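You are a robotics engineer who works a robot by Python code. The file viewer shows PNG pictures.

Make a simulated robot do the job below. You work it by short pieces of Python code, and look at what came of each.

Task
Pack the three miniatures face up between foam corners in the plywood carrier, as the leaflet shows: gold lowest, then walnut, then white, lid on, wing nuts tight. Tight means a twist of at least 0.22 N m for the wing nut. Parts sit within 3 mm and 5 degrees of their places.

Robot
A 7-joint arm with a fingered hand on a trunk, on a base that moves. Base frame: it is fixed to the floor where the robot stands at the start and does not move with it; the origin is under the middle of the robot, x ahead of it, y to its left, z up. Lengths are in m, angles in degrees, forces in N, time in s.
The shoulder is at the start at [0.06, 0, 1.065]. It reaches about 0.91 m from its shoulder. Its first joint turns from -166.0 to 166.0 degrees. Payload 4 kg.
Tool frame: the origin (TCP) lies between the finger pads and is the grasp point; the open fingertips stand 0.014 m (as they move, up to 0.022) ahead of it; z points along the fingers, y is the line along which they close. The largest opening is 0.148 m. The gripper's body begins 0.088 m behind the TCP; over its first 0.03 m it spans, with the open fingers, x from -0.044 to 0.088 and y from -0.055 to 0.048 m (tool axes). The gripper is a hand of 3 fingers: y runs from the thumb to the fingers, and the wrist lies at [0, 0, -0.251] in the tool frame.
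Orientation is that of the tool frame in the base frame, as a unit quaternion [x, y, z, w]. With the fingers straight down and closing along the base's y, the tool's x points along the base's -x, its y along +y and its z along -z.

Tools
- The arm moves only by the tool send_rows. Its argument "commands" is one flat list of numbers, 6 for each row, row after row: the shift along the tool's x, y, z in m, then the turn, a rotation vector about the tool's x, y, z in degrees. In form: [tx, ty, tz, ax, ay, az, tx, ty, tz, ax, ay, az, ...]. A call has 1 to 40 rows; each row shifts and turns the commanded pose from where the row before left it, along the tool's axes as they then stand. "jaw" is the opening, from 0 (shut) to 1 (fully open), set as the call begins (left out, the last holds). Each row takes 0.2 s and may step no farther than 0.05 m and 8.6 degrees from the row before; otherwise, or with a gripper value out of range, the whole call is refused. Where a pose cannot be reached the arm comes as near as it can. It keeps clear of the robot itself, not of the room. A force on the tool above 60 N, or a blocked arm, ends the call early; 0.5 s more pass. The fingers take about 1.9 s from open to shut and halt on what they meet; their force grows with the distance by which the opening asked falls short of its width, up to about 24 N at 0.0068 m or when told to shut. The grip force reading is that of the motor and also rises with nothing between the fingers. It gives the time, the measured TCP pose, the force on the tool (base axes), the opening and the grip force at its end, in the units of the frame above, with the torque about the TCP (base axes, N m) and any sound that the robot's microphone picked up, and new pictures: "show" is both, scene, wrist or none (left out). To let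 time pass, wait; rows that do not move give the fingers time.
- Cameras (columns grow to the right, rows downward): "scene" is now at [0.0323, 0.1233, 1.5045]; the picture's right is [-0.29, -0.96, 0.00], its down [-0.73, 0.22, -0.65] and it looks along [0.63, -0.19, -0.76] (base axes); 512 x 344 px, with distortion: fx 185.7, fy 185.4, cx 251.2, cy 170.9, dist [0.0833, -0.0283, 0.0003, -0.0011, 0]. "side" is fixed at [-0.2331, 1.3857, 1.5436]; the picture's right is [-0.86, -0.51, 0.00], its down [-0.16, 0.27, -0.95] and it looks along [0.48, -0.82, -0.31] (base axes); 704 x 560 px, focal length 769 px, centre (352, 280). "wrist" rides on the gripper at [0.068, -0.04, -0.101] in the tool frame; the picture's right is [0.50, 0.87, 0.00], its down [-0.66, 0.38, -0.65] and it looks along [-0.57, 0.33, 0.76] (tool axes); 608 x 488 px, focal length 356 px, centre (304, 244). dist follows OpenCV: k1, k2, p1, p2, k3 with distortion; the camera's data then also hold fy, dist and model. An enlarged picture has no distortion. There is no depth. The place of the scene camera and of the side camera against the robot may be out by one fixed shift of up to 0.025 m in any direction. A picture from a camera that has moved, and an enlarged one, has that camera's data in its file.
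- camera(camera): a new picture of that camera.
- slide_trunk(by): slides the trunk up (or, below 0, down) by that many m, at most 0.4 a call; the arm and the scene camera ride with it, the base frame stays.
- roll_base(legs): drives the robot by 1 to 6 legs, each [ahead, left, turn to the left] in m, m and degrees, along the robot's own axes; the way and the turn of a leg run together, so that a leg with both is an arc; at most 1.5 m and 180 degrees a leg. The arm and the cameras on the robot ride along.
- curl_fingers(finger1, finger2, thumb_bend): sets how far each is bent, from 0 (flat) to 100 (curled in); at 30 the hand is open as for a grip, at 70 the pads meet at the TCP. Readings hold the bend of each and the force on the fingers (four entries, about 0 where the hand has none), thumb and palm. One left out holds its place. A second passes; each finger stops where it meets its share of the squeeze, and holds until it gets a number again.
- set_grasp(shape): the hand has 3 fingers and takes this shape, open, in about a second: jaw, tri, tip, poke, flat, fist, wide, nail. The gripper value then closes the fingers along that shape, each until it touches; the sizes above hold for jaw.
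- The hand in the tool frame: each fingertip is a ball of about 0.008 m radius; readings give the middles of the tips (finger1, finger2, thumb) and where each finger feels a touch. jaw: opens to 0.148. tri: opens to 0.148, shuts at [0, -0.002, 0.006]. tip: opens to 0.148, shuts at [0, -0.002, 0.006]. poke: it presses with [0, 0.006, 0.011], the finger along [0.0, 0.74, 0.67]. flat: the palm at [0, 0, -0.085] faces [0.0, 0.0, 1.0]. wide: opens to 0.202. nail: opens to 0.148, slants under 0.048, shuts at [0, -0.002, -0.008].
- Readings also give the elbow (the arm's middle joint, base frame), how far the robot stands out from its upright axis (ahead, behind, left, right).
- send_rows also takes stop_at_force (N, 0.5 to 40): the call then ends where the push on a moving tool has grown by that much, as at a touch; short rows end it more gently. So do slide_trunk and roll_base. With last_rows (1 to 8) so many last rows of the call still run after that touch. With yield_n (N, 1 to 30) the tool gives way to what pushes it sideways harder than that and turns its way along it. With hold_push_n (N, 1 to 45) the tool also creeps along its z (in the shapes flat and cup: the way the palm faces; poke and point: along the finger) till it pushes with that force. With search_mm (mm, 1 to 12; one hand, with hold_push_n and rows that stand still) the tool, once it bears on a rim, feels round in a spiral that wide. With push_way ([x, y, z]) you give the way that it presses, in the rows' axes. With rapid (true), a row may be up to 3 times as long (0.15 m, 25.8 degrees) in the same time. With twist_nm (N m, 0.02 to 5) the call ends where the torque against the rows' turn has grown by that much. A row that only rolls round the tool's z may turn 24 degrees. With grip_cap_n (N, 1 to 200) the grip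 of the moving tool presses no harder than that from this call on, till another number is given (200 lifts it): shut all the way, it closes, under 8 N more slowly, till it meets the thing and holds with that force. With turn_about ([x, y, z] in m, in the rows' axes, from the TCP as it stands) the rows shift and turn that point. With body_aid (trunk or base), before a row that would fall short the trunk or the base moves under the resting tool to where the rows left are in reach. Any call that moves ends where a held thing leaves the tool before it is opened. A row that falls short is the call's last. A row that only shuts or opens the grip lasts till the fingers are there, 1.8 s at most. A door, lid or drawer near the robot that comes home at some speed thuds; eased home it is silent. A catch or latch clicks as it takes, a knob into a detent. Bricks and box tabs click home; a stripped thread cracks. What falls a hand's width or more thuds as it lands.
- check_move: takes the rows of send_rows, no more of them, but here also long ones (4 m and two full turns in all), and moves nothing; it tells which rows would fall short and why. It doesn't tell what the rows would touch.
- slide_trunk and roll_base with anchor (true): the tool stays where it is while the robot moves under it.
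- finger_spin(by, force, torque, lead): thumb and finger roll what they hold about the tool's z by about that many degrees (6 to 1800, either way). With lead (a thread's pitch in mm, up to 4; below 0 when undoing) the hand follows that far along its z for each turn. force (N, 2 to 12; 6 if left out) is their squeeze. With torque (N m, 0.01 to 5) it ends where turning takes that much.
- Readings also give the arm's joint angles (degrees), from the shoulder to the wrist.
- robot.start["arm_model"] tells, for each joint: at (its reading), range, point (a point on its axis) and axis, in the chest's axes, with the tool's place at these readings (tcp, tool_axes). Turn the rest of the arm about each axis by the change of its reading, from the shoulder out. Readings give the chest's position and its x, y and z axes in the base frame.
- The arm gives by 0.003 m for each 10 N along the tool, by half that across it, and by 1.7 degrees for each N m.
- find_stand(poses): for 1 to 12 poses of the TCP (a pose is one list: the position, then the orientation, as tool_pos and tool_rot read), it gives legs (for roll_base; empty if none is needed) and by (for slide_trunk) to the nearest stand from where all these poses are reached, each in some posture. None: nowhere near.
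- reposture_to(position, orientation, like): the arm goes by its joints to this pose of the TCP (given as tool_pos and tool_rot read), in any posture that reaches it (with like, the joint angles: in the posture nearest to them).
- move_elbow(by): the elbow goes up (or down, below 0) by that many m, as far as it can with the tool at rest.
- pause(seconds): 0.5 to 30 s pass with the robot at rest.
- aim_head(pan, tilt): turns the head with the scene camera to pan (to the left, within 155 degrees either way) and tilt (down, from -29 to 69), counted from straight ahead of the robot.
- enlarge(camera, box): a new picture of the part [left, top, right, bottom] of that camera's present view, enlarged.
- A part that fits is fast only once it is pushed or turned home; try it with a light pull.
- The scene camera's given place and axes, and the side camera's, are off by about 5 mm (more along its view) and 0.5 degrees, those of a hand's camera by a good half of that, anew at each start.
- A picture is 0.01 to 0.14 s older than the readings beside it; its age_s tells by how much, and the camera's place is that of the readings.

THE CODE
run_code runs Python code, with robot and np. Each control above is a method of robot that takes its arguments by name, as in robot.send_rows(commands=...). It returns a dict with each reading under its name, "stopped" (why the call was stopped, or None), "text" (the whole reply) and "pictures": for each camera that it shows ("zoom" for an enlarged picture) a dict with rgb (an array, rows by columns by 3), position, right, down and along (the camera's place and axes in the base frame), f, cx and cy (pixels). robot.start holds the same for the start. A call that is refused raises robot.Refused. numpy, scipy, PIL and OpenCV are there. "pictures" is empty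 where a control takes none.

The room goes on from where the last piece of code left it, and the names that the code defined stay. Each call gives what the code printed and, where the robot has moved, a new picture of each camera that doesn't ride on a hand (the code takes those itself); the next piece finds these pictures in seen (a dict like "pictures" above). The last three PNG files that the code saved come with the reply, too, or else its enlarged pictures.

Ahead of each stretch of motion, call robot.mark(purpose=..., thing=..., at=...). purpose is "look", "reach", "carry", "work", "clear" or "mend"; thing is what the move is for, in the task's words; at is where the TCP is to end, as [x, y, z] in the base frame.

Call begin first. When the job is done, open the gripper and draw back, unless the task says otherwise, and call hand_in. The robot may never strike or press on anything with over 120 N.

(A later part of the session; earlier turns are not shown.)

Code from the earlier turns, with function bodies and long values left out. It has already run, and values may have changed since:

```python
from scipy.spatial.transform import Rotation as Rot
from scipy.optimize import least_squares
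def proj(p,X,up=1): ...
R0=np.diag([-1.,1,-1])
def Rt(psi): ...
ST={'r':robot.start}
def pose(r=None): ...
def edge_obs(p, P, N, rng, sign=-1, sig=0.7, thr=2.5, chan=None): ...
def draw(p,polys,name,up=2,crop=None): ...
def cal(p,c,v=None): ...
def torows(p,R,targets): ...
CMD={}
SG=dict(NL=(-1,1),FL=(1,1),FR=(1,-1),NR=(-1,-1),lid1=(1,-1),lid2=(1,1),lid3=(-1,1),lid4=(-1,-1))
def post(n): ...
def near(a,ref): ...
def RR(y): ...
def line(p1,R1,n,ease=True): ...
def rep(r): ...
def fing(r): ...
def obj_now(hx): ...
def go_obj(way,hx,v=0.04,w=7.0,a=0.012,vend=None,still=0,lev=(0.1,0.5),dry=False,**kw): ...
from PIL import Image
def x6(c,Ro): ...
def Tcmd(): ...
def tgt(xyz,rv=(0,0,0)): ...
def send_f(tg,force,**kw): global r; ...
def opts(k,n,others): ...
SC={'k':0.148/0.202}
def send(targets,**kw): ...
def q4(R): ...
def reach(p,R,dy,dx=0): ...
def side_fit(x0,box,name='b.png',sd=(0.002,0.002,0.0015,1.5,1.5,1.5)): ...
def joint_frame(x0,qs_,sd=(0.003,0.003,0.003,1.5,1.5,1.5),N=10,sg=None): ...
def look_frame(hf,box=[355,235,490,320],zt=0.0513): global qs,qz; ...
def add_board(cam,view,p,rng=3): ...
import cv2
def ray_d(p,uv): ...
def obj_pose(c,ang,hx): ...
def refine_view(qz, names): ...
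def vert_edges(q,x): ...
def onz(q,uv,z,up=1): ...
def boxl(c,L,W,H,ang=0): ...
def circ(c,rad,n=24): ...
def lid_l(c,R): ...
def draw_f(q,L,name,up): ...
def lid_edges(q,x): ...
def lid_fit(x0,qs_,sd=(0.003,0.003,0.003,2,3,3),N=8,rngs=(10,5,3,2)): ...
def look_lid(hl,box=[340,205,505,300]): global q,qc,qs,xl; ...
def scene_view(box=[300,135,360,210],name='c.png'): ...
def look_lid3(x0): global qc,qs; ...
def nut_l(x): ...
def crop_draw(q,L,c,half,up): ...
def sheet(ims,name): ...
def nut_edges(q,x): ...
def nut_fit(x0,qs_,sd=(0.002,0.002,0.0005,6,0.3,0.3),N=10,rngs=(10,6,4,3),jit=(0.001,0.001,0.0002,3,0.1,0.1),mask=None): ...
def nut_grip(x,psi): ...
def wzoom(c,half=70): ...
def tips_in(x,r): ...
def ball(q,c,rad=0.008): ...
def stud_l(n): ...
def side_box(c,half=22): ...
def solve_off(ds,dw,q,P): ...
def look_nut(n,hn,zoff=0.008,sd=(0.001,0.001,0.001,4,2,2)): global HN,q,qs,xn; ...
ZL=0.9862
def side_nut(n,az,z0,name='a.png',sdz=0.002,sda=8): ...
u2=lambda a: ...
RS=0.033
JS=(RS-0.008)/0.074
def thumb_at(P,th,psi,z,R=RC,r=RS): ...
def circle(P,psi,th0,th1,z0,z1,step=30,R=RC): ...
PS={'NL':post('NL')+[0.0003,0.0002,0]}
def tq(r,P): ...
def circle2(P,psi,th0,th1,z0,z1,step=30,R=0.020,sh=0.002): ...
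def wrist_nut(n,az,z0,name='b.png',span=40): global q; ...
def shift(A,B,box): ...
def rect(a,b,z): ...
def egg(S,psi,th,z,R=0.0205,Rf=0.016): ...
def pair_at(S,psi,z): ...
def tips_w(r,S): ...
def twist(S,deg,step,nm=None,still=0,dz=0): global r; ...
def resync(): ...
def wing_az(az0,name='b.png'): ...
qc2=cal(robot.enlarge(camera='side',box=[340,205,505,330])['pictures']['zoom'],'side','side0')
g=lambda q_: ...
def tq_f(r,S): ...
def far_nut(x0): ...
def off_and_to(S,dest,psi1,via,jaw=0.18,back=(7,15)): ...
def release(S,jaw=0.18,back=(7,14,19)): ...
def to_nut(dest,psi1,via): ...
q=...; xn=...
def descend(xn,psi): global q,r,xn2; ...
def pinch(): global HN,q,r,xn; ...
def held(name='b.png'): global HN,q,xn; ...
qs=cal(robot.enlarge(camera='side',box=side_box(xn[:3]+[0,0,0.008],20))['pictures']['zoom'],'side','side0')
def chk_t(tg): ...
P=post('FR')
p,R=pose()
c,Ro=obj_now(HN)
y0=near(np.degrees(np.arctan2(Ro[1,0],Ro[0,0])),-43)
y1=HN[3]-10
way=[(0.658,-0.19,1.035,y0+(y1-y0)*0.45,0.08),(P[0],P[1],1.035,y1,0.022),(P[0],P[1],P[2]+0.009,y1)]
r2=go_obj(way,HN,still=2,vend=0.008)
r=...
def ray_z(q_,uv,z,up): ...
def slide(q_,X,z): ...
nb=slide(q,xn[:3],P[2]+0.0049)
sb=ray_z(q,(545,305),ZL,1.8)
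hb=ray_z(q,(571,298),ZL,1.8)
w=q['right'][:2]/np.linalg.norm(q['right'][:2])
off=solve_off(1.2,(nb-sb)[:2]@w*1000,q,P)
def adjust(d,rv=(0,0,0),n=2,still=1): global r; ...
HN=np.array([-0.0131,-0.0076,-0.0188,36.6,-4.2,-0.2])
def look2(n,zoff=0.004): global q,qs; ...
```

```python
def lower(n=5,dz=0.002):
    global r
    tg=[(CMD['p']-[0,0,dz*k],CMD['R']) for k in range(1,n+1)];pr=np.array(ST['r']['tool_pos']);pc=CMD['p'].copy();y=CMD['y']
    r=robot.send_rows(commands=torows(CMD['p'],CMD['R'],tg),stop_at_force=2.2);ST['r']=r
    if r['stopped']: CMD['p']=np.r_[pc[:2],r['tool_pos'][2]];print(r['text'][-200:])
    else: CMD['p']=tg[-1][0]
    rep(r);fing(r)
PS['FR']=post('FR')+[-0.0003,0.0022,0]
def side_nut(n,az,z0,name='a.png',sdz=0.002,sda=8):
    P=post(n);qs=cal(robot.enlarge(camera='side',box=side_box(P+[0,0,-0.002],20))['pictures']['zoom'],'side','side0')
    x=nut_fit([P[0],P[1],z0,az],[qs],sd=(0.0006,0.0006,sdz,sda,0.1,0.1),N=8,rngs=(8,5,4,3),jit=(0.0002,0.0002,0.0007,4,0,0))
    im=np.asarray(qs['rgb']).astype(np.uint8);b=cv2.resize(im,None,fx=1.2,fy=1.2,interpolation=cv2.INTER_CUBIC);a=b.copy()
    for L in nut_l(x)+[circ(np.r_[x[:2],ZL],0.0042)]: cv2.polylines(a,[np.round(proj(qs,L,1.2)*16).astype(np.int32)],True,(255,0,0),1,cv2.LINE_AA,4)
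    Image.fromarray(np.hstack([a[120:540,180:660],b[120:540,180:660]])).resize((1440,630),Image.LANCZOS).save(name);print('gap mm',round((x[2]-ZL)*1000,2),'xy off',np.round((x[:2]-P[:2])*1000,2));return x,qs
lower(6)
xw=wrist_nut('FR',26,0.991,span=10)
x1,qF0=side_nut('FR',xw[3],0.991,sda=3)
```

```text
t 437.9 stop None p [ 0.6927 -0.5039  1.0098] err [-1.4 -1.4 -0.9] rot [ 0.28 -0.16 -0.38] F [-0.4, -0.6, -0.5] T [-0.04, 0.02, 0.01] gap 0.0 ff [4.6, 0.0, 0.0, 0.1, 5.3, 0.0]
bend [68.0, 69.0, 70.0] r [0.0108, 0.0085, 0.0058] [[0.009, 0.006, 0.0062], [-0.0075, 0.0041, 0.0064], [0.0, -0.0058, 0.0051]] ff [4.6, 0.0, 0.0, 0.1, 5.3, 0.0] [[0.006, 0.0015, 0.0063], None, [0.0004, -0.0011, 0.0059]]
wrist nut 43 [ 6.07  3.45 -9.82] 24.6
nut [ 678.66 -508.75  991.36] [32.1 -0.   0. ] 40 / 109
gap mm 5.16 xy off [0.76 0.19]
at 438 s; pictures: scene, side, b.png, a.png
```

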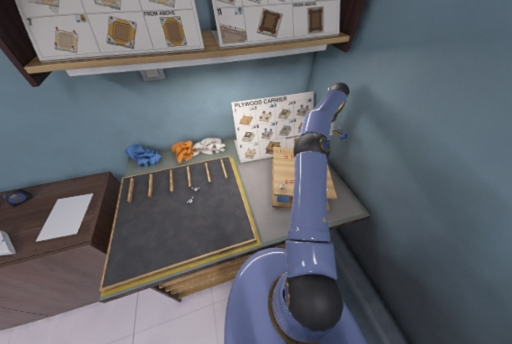

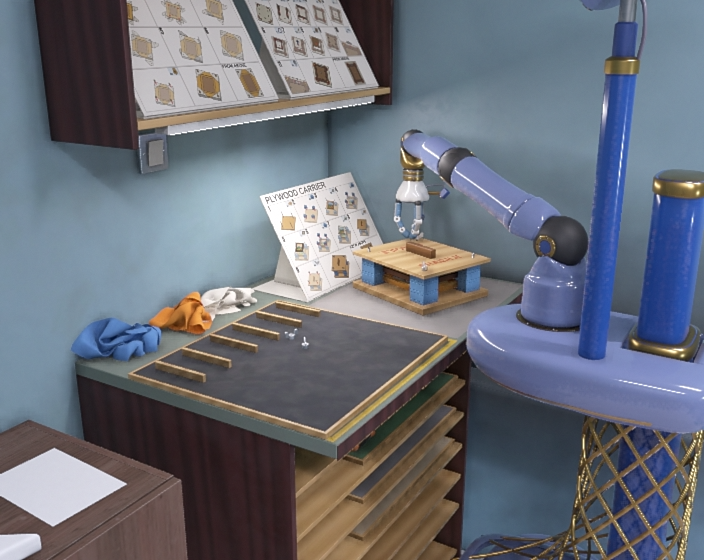

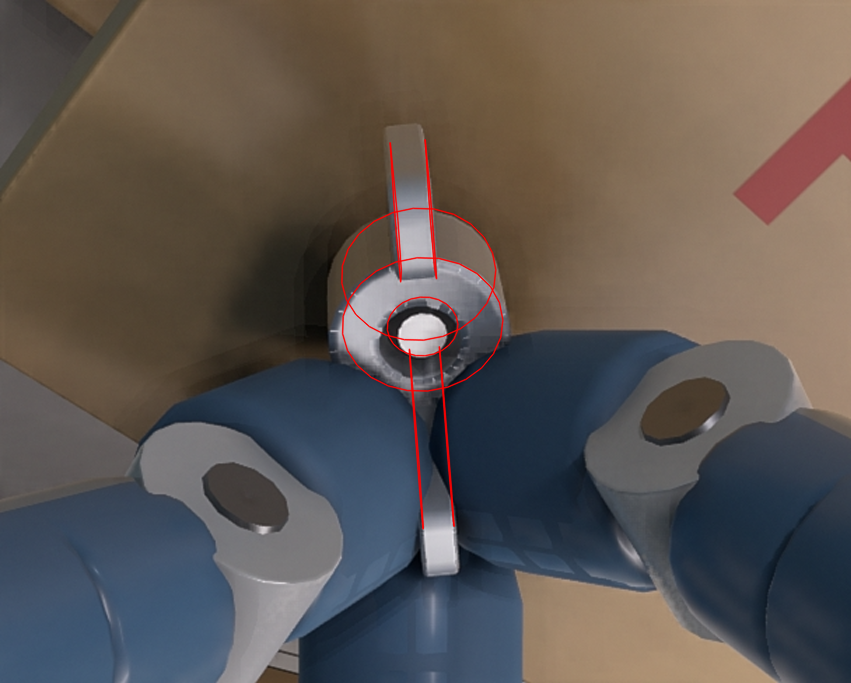

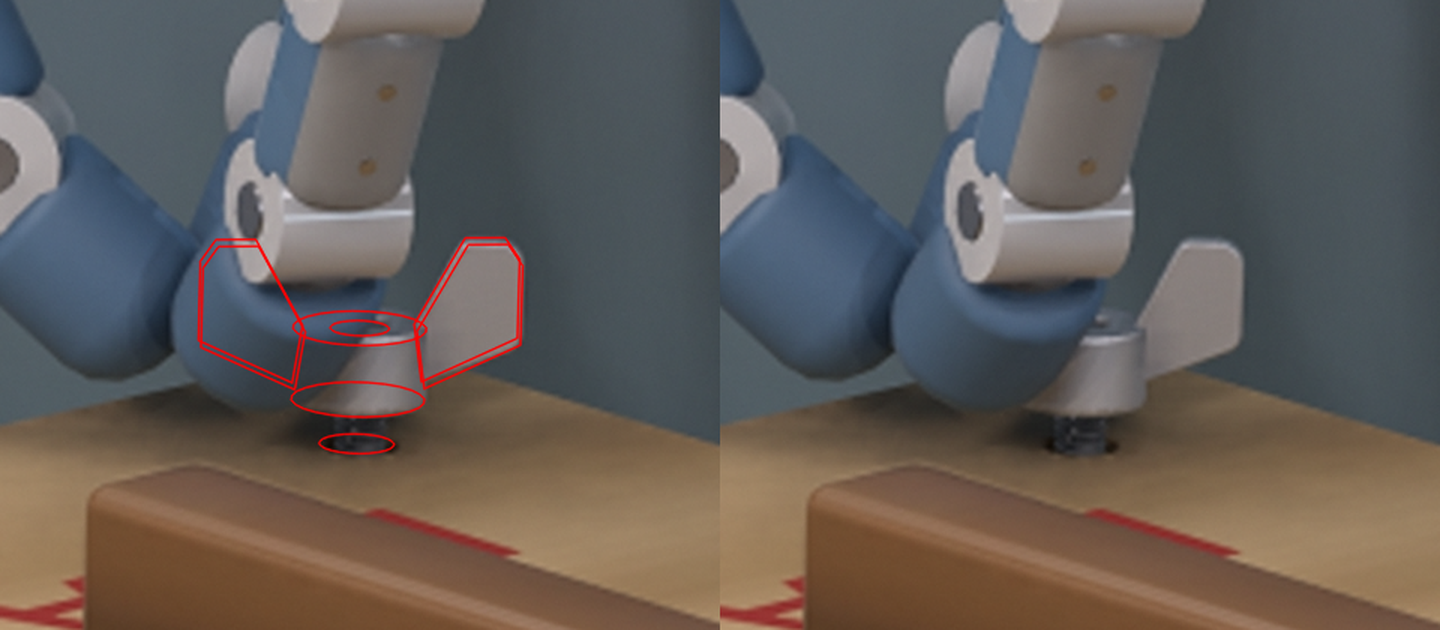

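```python
def nut_fit2(x0,qs_,free=(0,1,3),N=6,rngs=(20,12,7,4,3),jit=(0.001,0.001,0.0004,3,1,1),quiet=False):
    best=None;rs=np.random.RandomState(3);x0=np.r_[x0,0,0][:6].astype(float);free=list(free);sc_=np.array([1e-3]*3+[1]*3)[free]
    for k in range(N):
        x=x0.copy()
        if k: x[free]+=(rs.randn(6)*jit)[free]
        for rng in rngs:
            O=[]
            for q_ in qs_:
                R=RR(x);E=nut_edges(q_,x);O.append((q_,E)+edge_obs(q_,E[:,:3]@R.T+x[:3],E[:,3:6]@R.T,rng,sign=0,sig=1.2,thr=2))
            def f(v):
                y=x0.copy();y[free]=v;R=RR(y);return np.r_[np.concatenate([((proj(q_,E[:,:3]@R.T+y[:3])-qq)*nn).sum(1)[ok] for q_,E,qq,nn,ok in O])/1.2,(v-x0[free])/sc_/8]
            s=least_squares(f,x[free],loss='cauchy',f_scale=max(1,rng/4),x_scale=sc_);x[free]=s.x
        sc=(1/(1+s.fun[:-len(free)]**2)).sum()
        if best is None or sc>best[0]: best=(sc,x.copy())
    return best
def wrist_nut(n,az,z0,name='b.png',span=40):
    global q
    P=PS.get(n,post(n));q=cal(wzoom(np.r_[P[:2],z0+0.01],80),'wrist')
    best=max([nut_fit2([P[0],P[1],z0,a],[q],N=3) for a in np.arange(az-span,az+span+1,10)],key=lambda b:b[0])
    x=best[1];print('wrist nut',round(best[0]),'off',np.round((x[:2]-P[:2])*1000,2),'az',np.round(x[3],1));draw(q,nut_l(x),name,1.4);return x
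lower(3,0.0008)
xw=wrist_nut('FR',26,0.9907,span=10)
x1,qF0=side_nut('FR',xw[3],0.9907,sda=3)
```

```text
, [0.0001, 0.0, 1.0]]
head pan, tilt: [-16.7, 49.2]
stopped in row 3: the force on the tool changed by as much as was asked; the commanded pose now lies on the row's line, as far along as the tool got
t 439.6 stop stopped in row 3: the force on the tool changed by as much as was asked; the commanded pose now lies on the row's line, as far along as the tool got p [ 0.6924 -0.5035  1.0086] err [-1.7 -1.   0. ] rot [ 0.27 -0.27 -0.27] F [-0.5, 0.6, 0.9] T [0.02, -0.01, 0.02] gap 0.0 ff [4.6, 0.0, 0.0, 0.1, 6.0, 0.1]
bend [68.0, 69.0, 70.0] r [0.0108, 0.0085, 0.0058] [[0.009, 0.006, 0.0062], [-0.0075, 0.0041, 0.0064], [0.0, -0.0058, 0.0051]] ff [4.6, 0.0, 0.0, 0.1, 6.0, 0.1] [[0.0061, 0.0007, 0.0056], None, [0.0025, -0.0012, 0.0063]]
wrist nut 33 off [-0.08 -0.49] az 24.5
nut [ 678.82 -508.72  990.28] [27. -0.  0.] 37 / 109
gap mm 4.08 xy off [0.92 0.22]
at 440 s; pictures: scene, side, b.png, a.png
```

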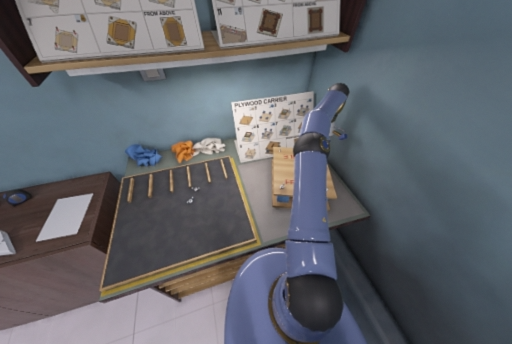

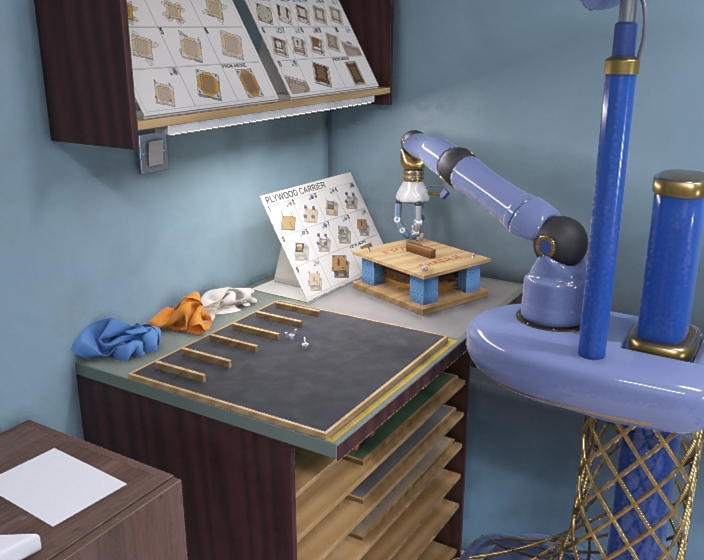

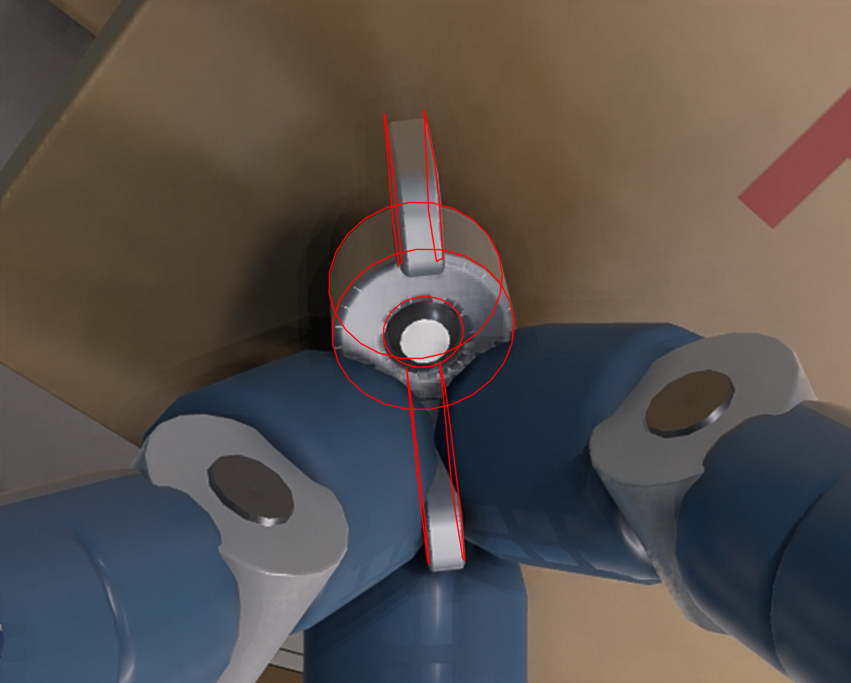

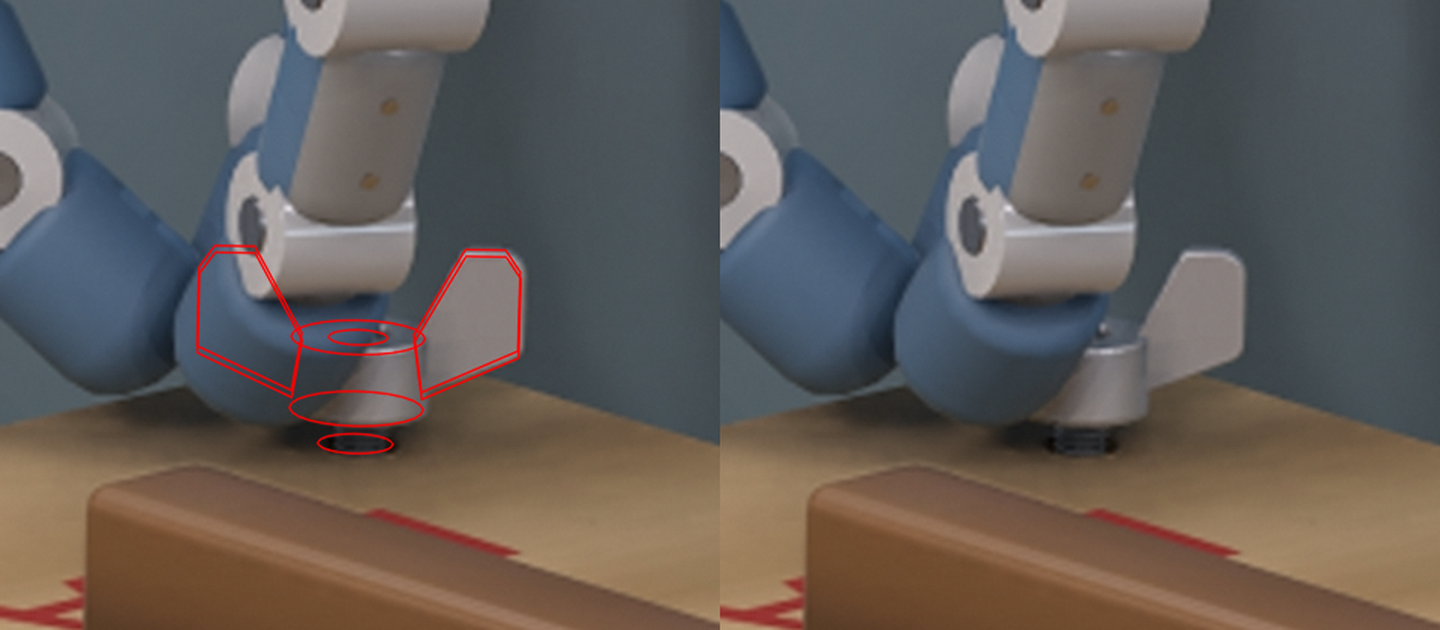

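```python
def egg(S,psi,th,z,R=0.0193,Rf=0.015):
    a=np.radians(th-(270+psi));c_,s_=np.cos(a),np.sin(a)
    p=S+(Rf if c_>0 else R)*c_*u2(270+psi)+R*s_*u2(psi)-(RS+0.002)*u2(270+psi);p[2]=z;return (p,psi)
def spin_start(S,psi,turns,z0=1.0093,z1=1.0068):
    p0=CMD['p'].copy();a=line(np.r_[p0[:2],z0+0.0005],Rt(psi),3)
    e=egg(S,psi,psi-90,z0)[0];b=[(a[-1][0]+(e-a[-1][0])*k,psi) for k in(0.12,0.5)]+[(e,psi)]
    th=np.linspace(psi-90,psi-120-360*turns,int(12*turns)+2)[1:]
    return a+b+[egg(S,psi,t,z) for t,z in zip(th,np.linspace(z0,z1,len(th)))]
S=PS['FR']=PS['FR']+[0,-0.0003,0];psi=-10.
CMD['p']=CMD['p']+[-0.0007,-0.0004,-0.0005]
tg=spin_start(S,psi,3);print(len(tg),chk_t(tg[:40]))
robot.mark(purpose='work',thing='wing nut',at=[float(v) for v in tg[-1][0]])
def send_long(tg,**kw):
    # one call where it fits, else thin the rows to 40
    if len(tg)>40:
        head,rest=tg[:6],tg[6:];return None
    return send(tg,**kw)
th=np.linspace(psi-90,psi-120-1080,35)[1:]
tg=tg[:6]+[egg(S,psi,t,z,0.0196) for t,z in zip(th,np.linspace(1.0093,1.0068,len(th)))]
assert len(tg)==40 and chk_t(tg).startswith('every')
r=send(tg,jaw=JS,grip_cap_n=15);rep(r);fing(r);print(tq(r,S))
xw=wrist_nut('FR',psi+30,0.9873,span=30)
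x1,qF1=side_nut('FR',xw[3],0.9873,sda=3)
```

```text
43 every row is in reach
t 448.1 stop None p [ 0.67   -0.4866  1.0042] err [-1.8 -2.9 -2.6] rot [ 0.08 -0.35 -0.44] F [-0.6, -1.4, -0.4] T [-0.05, -0.04, -0.03] gap 0.0516 ff [0.0, 0.0, 0.1, 0.0, 1.7, 0.0]
bend [56.0, 56.0, 55.0] r [0.0322, 0.0329, 0.0378] [[0.0282, 0.0156, 0.007], [-0.028, 0.0173, 0.0052], [0.0007, -0.0378, 0.0071]] ff [0.0, 0.0, 0.1, 0.0, 1.7, 0.0] [None, None, [-0.0042, -0.0337, 0.0071]]
-0.007090321316189502
wrist nut 52 off [ 4.95 -0.48] az 34.2
nut [ 678.31 -508.8   988.45] [35.9 -0.   0. ] 31 / 112
gap mm 2.25 xy off [0.4  0.14]
at 448 s; pictures: scene, side, b.png, a.png
```

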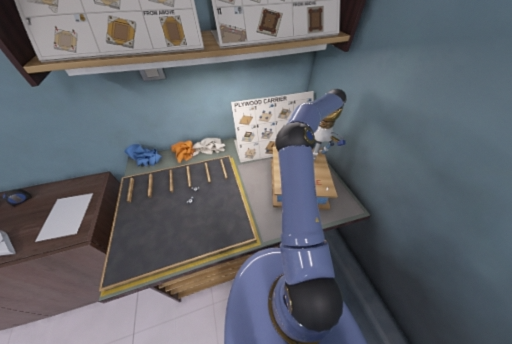

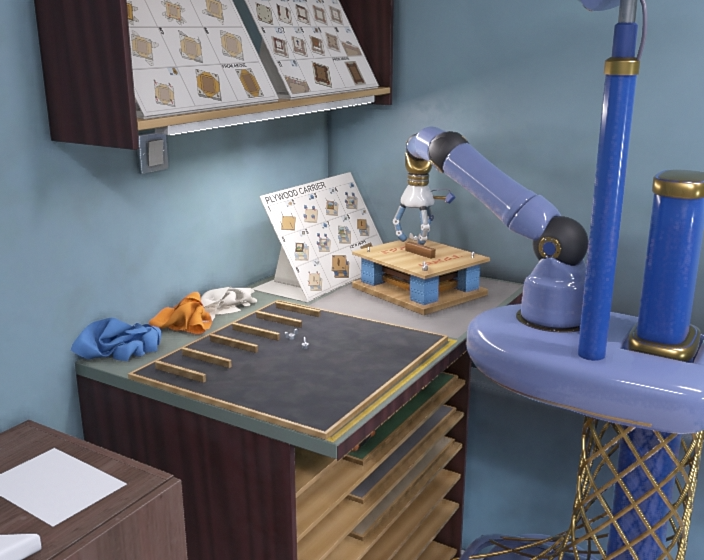

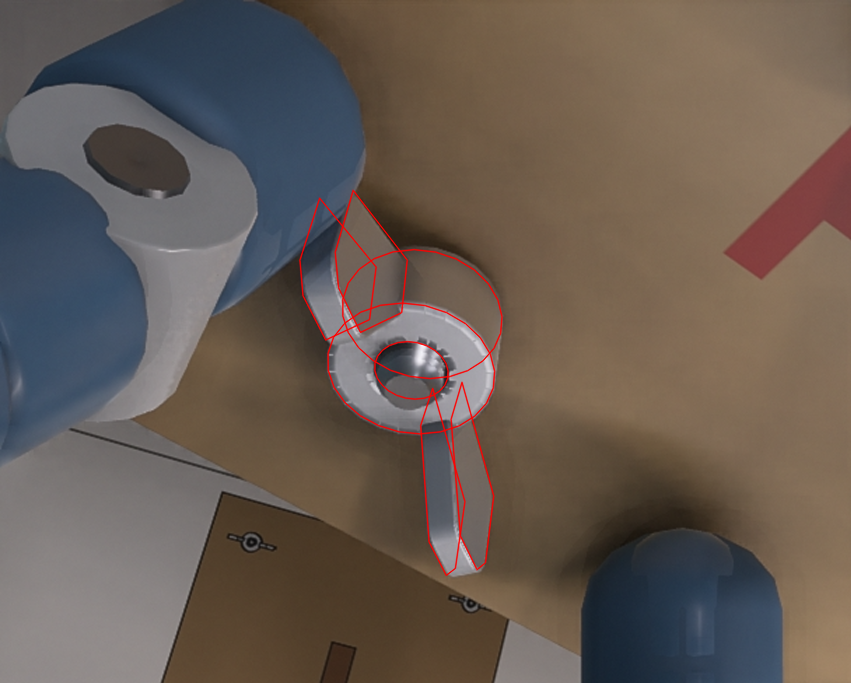

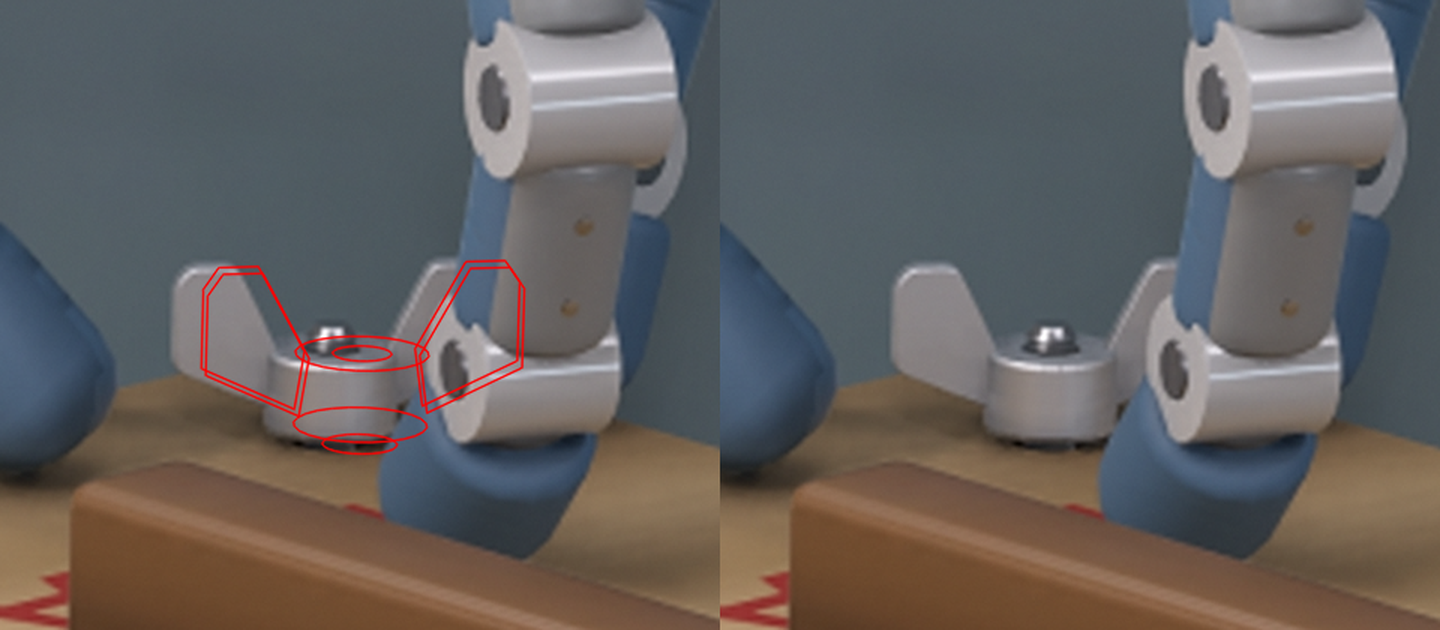

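```python
r=robot.pause(seconds=0.5);ST['r']=r;rep(r);fing(r);tips_w(r,S)
xw=wrist_nut('FR',34,0.9883,span=0)
qc3=cal(robot.enlarge(camera='side',box=[340,205,505,330])['pictures']['zoom'],'side','side0')
for nm,b in [('FL',(45,185,145,250)),('NR',(550,205,650,275)),('NLbase',(300,400,420,490)),('FLbase',(45,310,160,380)),('NLtop',(320,255,410,340))]: print(nm,shift(g(qc2),g(qc3),b))
draw(qc3,[l for n in SG for l in stud_l(n)],'a.png',2)
```

```text
t 448.6 stop None p [ 0.6686 -0.4867  1.0045] err [-3.2 -3.  -2.3] rot [-0.02 -0.23 -0.44] F [-2.4, -3.9, -1.1] T [0.01, -0.01, -0.06] gap 0.05 ff [0.0, 0.0, 0.0, 0.0, 4.3, 0.1]
bend [56.0, 56.0, 56.0] r [0.0322, 0.0329, 0.0347] [[0.0282, 0.0156, 0.007], [-0.028, 0.0173, 0.0052], [0.0006, -0.0347, 0.0074]] ff [0.0, 0.0, 0.0, 0.0, 4.3, 0.1] [None, None, [-0.0045, -0.0302, 0.007]]
tips rel stud [[-33.9  40.8  11.2]
 [ 21.7  32.3  13.2]
 [-15.9 -13.7  10.9]] R [53.  38.9 20.9] az [ 130.   56. -139.]
wrist nut 27 off [ 3.8  -0.23] az 28.3
FL (-2, 0, 0.83)
NR (-2, -2, 0.94)
NLbase (1, -1, 0.95)
FLbase (-1, 0, 0.96)
NLtop (1, -1, 0.5)
at 449 s; pictures: scene, side, b.png, a.png
```

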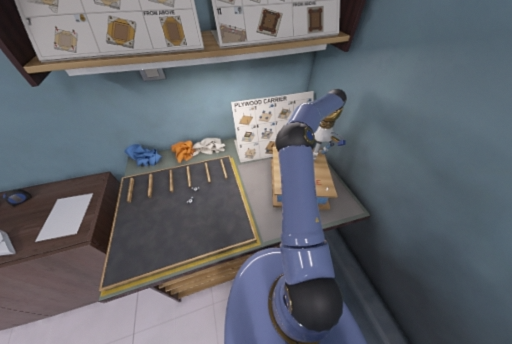

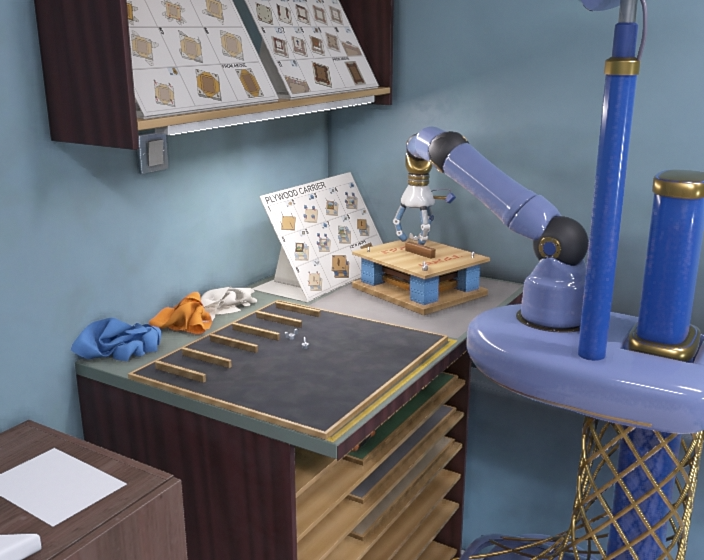

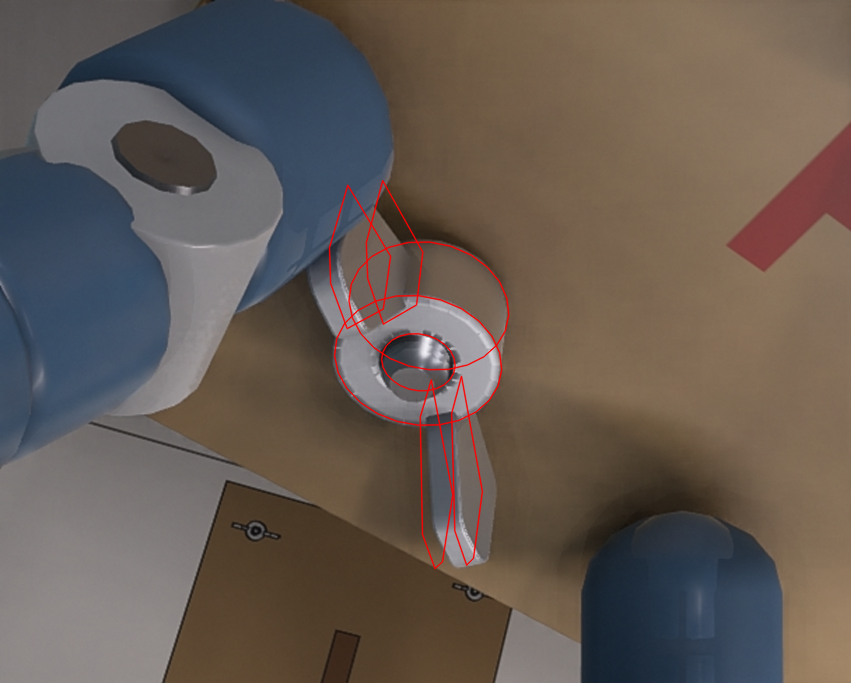

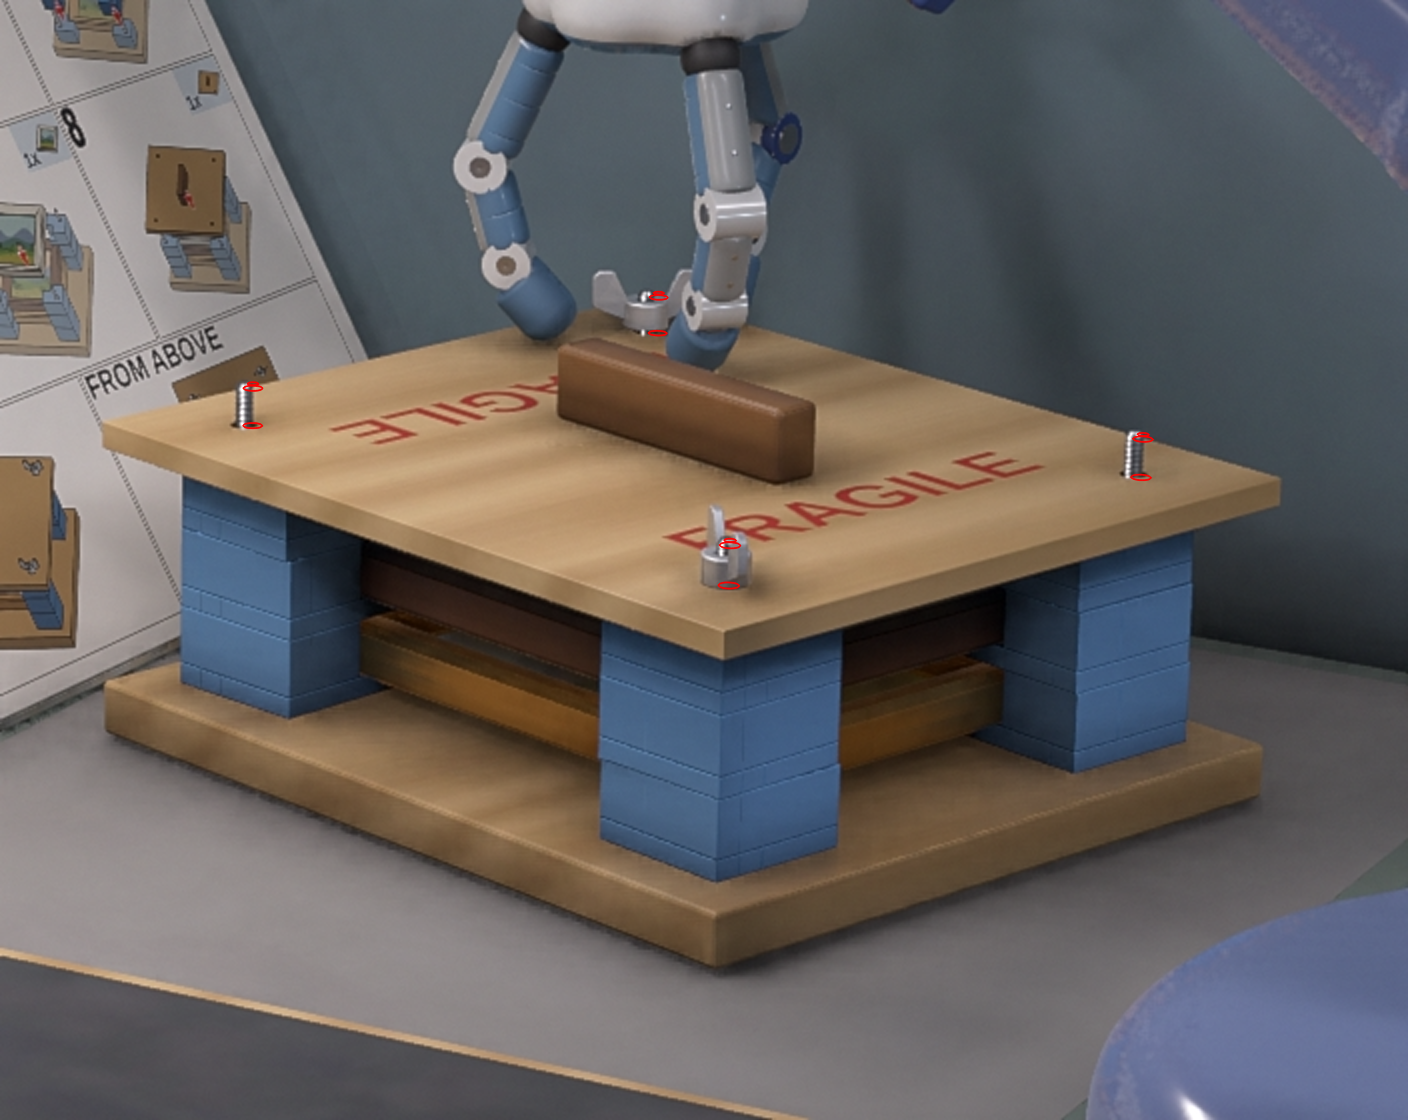

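```python
CMD['p']=CMD['p']+[-0.0026,-0.0024,-0.0021]
S=PS['FR']=PS['FR']+[0.004,-0.0003,0]
def egg(S,psi,th,z,R=0.0198,Rf=0.016,Rb=0.0205):
    a=np.radians(th-(270+psi));c_,s_=np.cos(a),np.sin(a)
    p=S+(Rf if c_>0 else Rb)*c_*u2(270+psi)+R*s_*u2(psi)-(RS+0.002)*u2(270+psi);p[2]=z-0.0006*c_;return (p,psi)
def run_f(tg,force=4.5,**kw):
    global r
    if kw.get('jaw') is not None: kw['jaw']=float(min(1,kw['jaw']*SC['k']))
    e0=np.array(ST['r']['tool_pos'])-CMD['p']
    r=robot.send_rows(commands=torows(CMD['p'],CMD['R'],tg),stop_at_force=force,**kw);ST['r']=r
    if r['stopped']:
        import re
        k=int(re.search(r'row (\d+)',r['stopped']).group(1))-1;a=CMD['p'] if k==0 else tg[k-1][0];b=tg[k][0];t=np.clip((np.array(r['tool_pos'])-a)@(b-a)/max((b-a)@(b-a),1e-9),-1,1)
        CMD['p']=a+(b-a)*t;print('stopped row',k+1,'of',len(tg),round(t,2))
    else: CMD['p']=np.array(tg[-1][0])
    y=tg[-1][1];CMD['R']=Rt(y);CMD['y']=y
    rep(r);fing(r);tips_w(r,S);return r
tg=[(thumb_at(S,-160,psi,1.008,0.026),psi),(thumb_at(S,-182,psi,1.008,0.0245),psi),(thumb_at(S,-207,psi,1.008,0.022),psi)]
th=np.linspace(-235,-140-720,27);tg+=[egg(S,psi,t,z) for t,z in zip(th,np.linspace(1.0081,1.0068,len(th)))]
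print(np.round((tg[0][0]-CMD['p'])*1000,1),chk_t(tg))
robot.mark(purpose='work',thing='wing nut',at=[float(v) for v in tg[-1][0]])
r=send(tg[:1]);rep(r)
r=run_f(tg[1:]);print(tq(r,S))
xw=wrist_nut('FR',psi+30,0.9868,span=30)
def side_nut(n,az,z0,name='a.png'):
    P=PS[n];qs=cal(robot.enlarge(camera='side',box=side_box(post(n)+[0,0,-0.002],20))['pictures']['zoom'],'side','side0')
    d=P-qs['position'];s_=np.array([-d[1],d[0],0]);s_/=np.linalg.norm(s_);best=None
    x0=np.r_[post(n)[:2]+SOFF.get(n,np.zeros(2)),z0,az]
    sc,x=nut_fit2(x0,[qs],free=(0,2),N=10,rngs=(10,6,4,3),jit=(0.0012,0,0.0007,0,0,0))
    im=np.asarray(qs['rgb']).astype(np.uint8);b=cv2.resize(im,None,fx=1.2,fy=1.2,interpolation=cv2.INTER_CUBIC);a=b.copy()
    for L in nut_l(x)+[circ(np.r_[x[:2],ZL],0.0042),circ(np.r_[x[:2],P[2]],0.0017)]: cv2.polylines(a,[np.round(proj(qs,L,1.2)*16).astype(np.int32)],True,(255,0,0),1,cv2.LINE_AA,4)
    Image.fromarray(np.hstack([a[120:540,180:660],b[120:540,180:660]])).resize((1440,630),Image.LANCZOS).save(name);print('side',round(sc),'gap mm',round((x[2]-ZL)*1000,2),'xy off',np.round((x[:2]-post(n)[:2])*1000,2));return x,qs
SOFF={'FR':np.array([0.0042,-0.0003]),'NL':np.array([0.001,0])}
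x1,qF2=side_nut('FR',xw[3],0.9868)
```

```text
[-5.9  4.3  3.3] every row is in reach
t 449.3 stop None p [ 0.6658 -0.4797  1.0065] err [ 2.5  2.1 -1.5] rot [ 0.08 -0.35 -0.33] F [0.7, -0.2, 0.7] T [0.04, 0.0, -0.02] gap 0.0472 ff [0.0, 0.0, 0.1, 0.0, 0.1, 0.0]
stopped row 9 of 29 -0.88
t 452.9 stop stopped in row 9: the force on the tool changed by as much as was asked; the commanded pose now lies on the row's line, as far along as the tool got p [ 0.7094 -0.4644  1.01  ] err [ 1.1 -0.2  1.7] rot [ 0.08 -0.35 -0.1 ] F [0.9, 1.4, 1.5] T [-0.09, 0.01, 0.03] gap 0.0481 ff [0.1, 0.0, 0.1, 0.0, 2.2, 0.1]
bend [56.0, 56.0, 57.0] r [0.0322, 0.0329, 0.035] [[0.0282, 0.0156, 0.007], [-0.028, 0.0173, 0.0052], [-0.0002, -0.035, 0.0072]] ff [0.1, 0.0, 0.1, 0.0, 2.2, 0.1] [None, None, [0.0021, -0.0435, 0.0027]]
tips rel stud [[ 2.8 63.3 16.7]
 [58.4 55.1 18.8]
 [21.9  8.5 16.5]] R [63.3 80.3 23.5] az [87. 43. 21.]
0.030268712031660032
wrist nut 37 off [1.37 0.58] az -6.3
side 50 gap mm 2.23 xy off [ 4.44 -0.3 ]
at 453 s; pictures: scene, side, b.png, a.png
```

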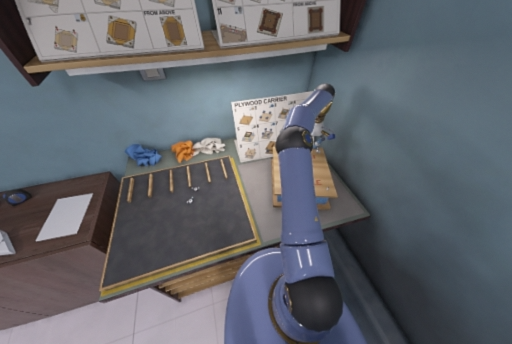

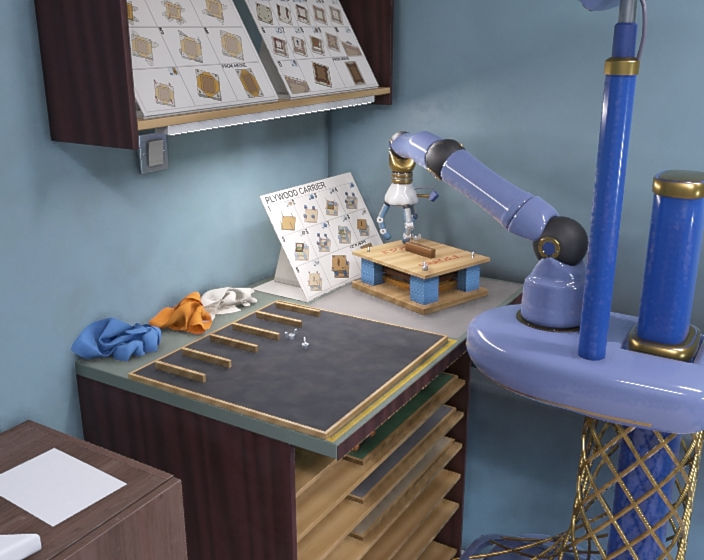

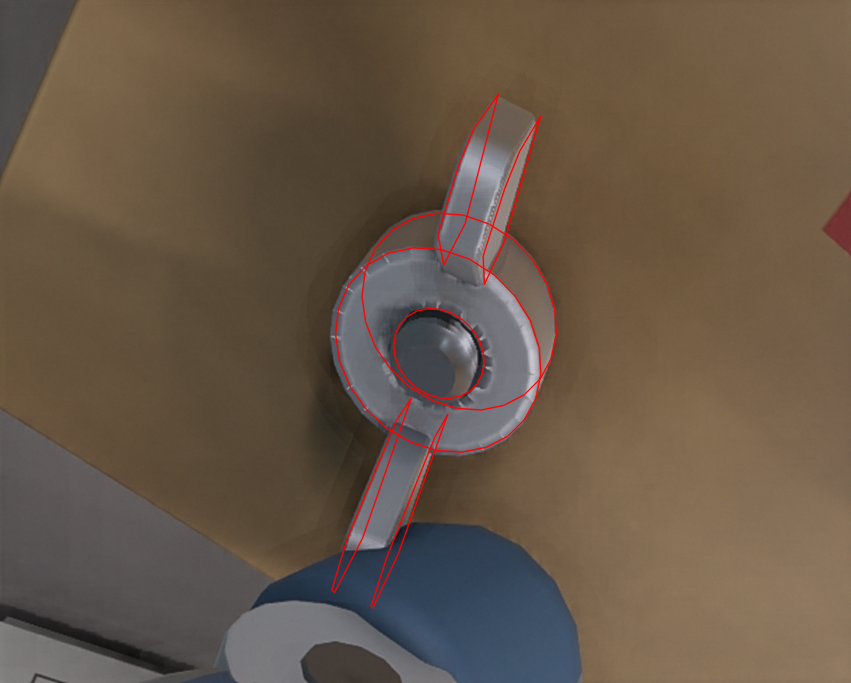

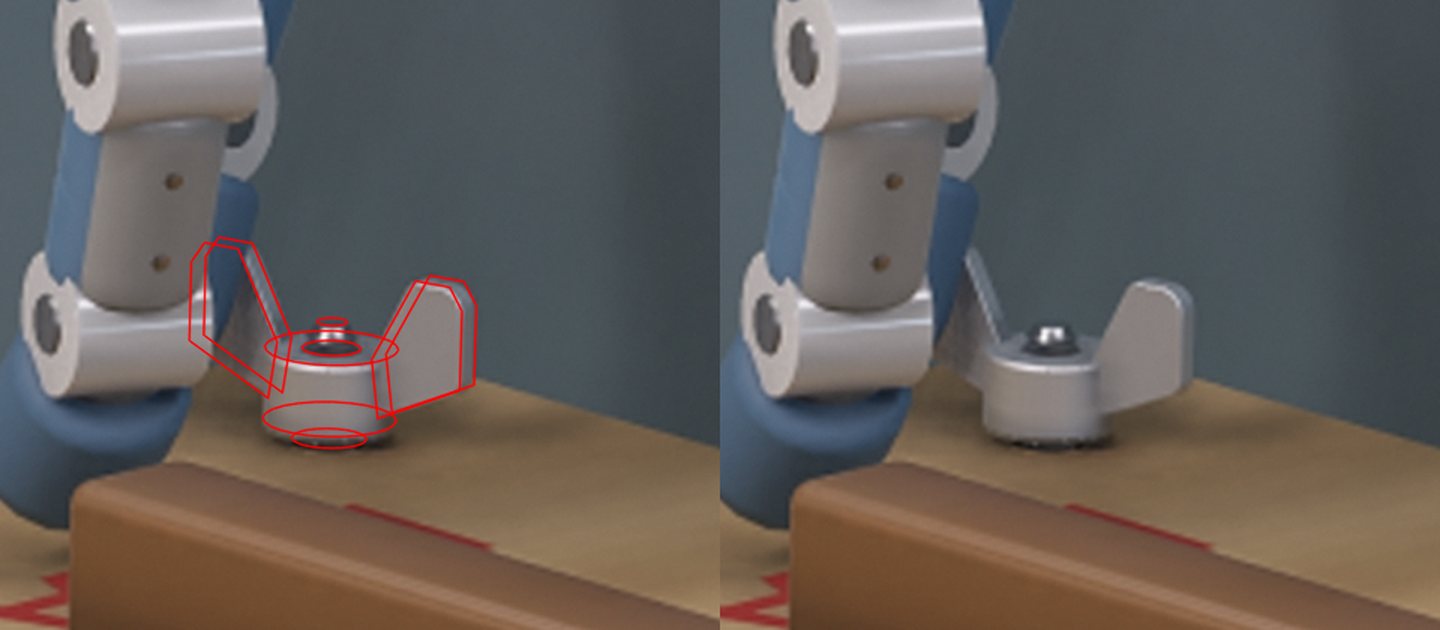

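```python
def egg(S,psi,th,z,R=0.0188,Rf=0.0155,Rb=0.0205):
    a=np.radians(th-(270+psi));c_,s_=np.cos(a),np.sin(a)
    p=S+(Rf if c_>0 else Rb)*c_*u2(270+psi)+R*s_*u2(psi)-(RS+0.002)*u2(270+psi);p[2]=z-0.0006*c_;return (p,psi)
CMD['p']=CMD['p']+[0.0008,0,0.0007]
S=PS['FR']=PS['FR']+[0.0006,0.0003,0]
th=np.linspace(-8,-140-360,20);tg=[egg(S,psi,t,z) for t,z in zip(th,np.linspace(1.0078,1.0066,len(th)))]
print(np.round((tg[0][0]-CMD['p'])*1000,1),chk_t(tg))
r=run_f(tg,6.5);print(tq(r,S))
xw=wrist_nut('FR',psi+25,0.9868,span=30)
x1,qF3=side_nut('FR',xw[3],0.9868)
```

```text
[ -2.2 -10.9  -1.1] every row is in reach
t 460.1 stop None p [ 0.6758 -0.4874  1.0065] err [ 1.5 -5.2  0.4] rot [ 0.07 -0.47 -0.1 ] F [3.4, -3.0, -0.3] T [-0.01, -0.03, 0.13] gap 0.0506 ff [0.0, 0.1, 0.1, 0.0, 4.1, 0.0]
bend [56.0, 56.0, 56.0] r [0.0322, 0.0329, 0.0361] [[0.0282, 0.0156, 0.007], [-0.028, 0.0173, 0.0052], [0.0003, -0.0361, 0.0068]] ff [0.0, 0.1, 0.1, 0.0, 4.1, 0.0] [None, None, [0.004, -0.0316, 0.0072]]
tips rel stud [[-31.4  40.   13.1]
 [ 24.2  31.8  15.4]
 [-13.  -15.8  13.4]] R [50.8 40.  20.5] az [ 128.   53. -129.]
0.08244227121170543
wrist nut 53 off [ 0.09 -0.96] az 26.6
side 42 gap mm 0.86 xy off [ 4.42 -0.3 ]
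at 460 s; pictures: scene, side, b.png, a.png
```

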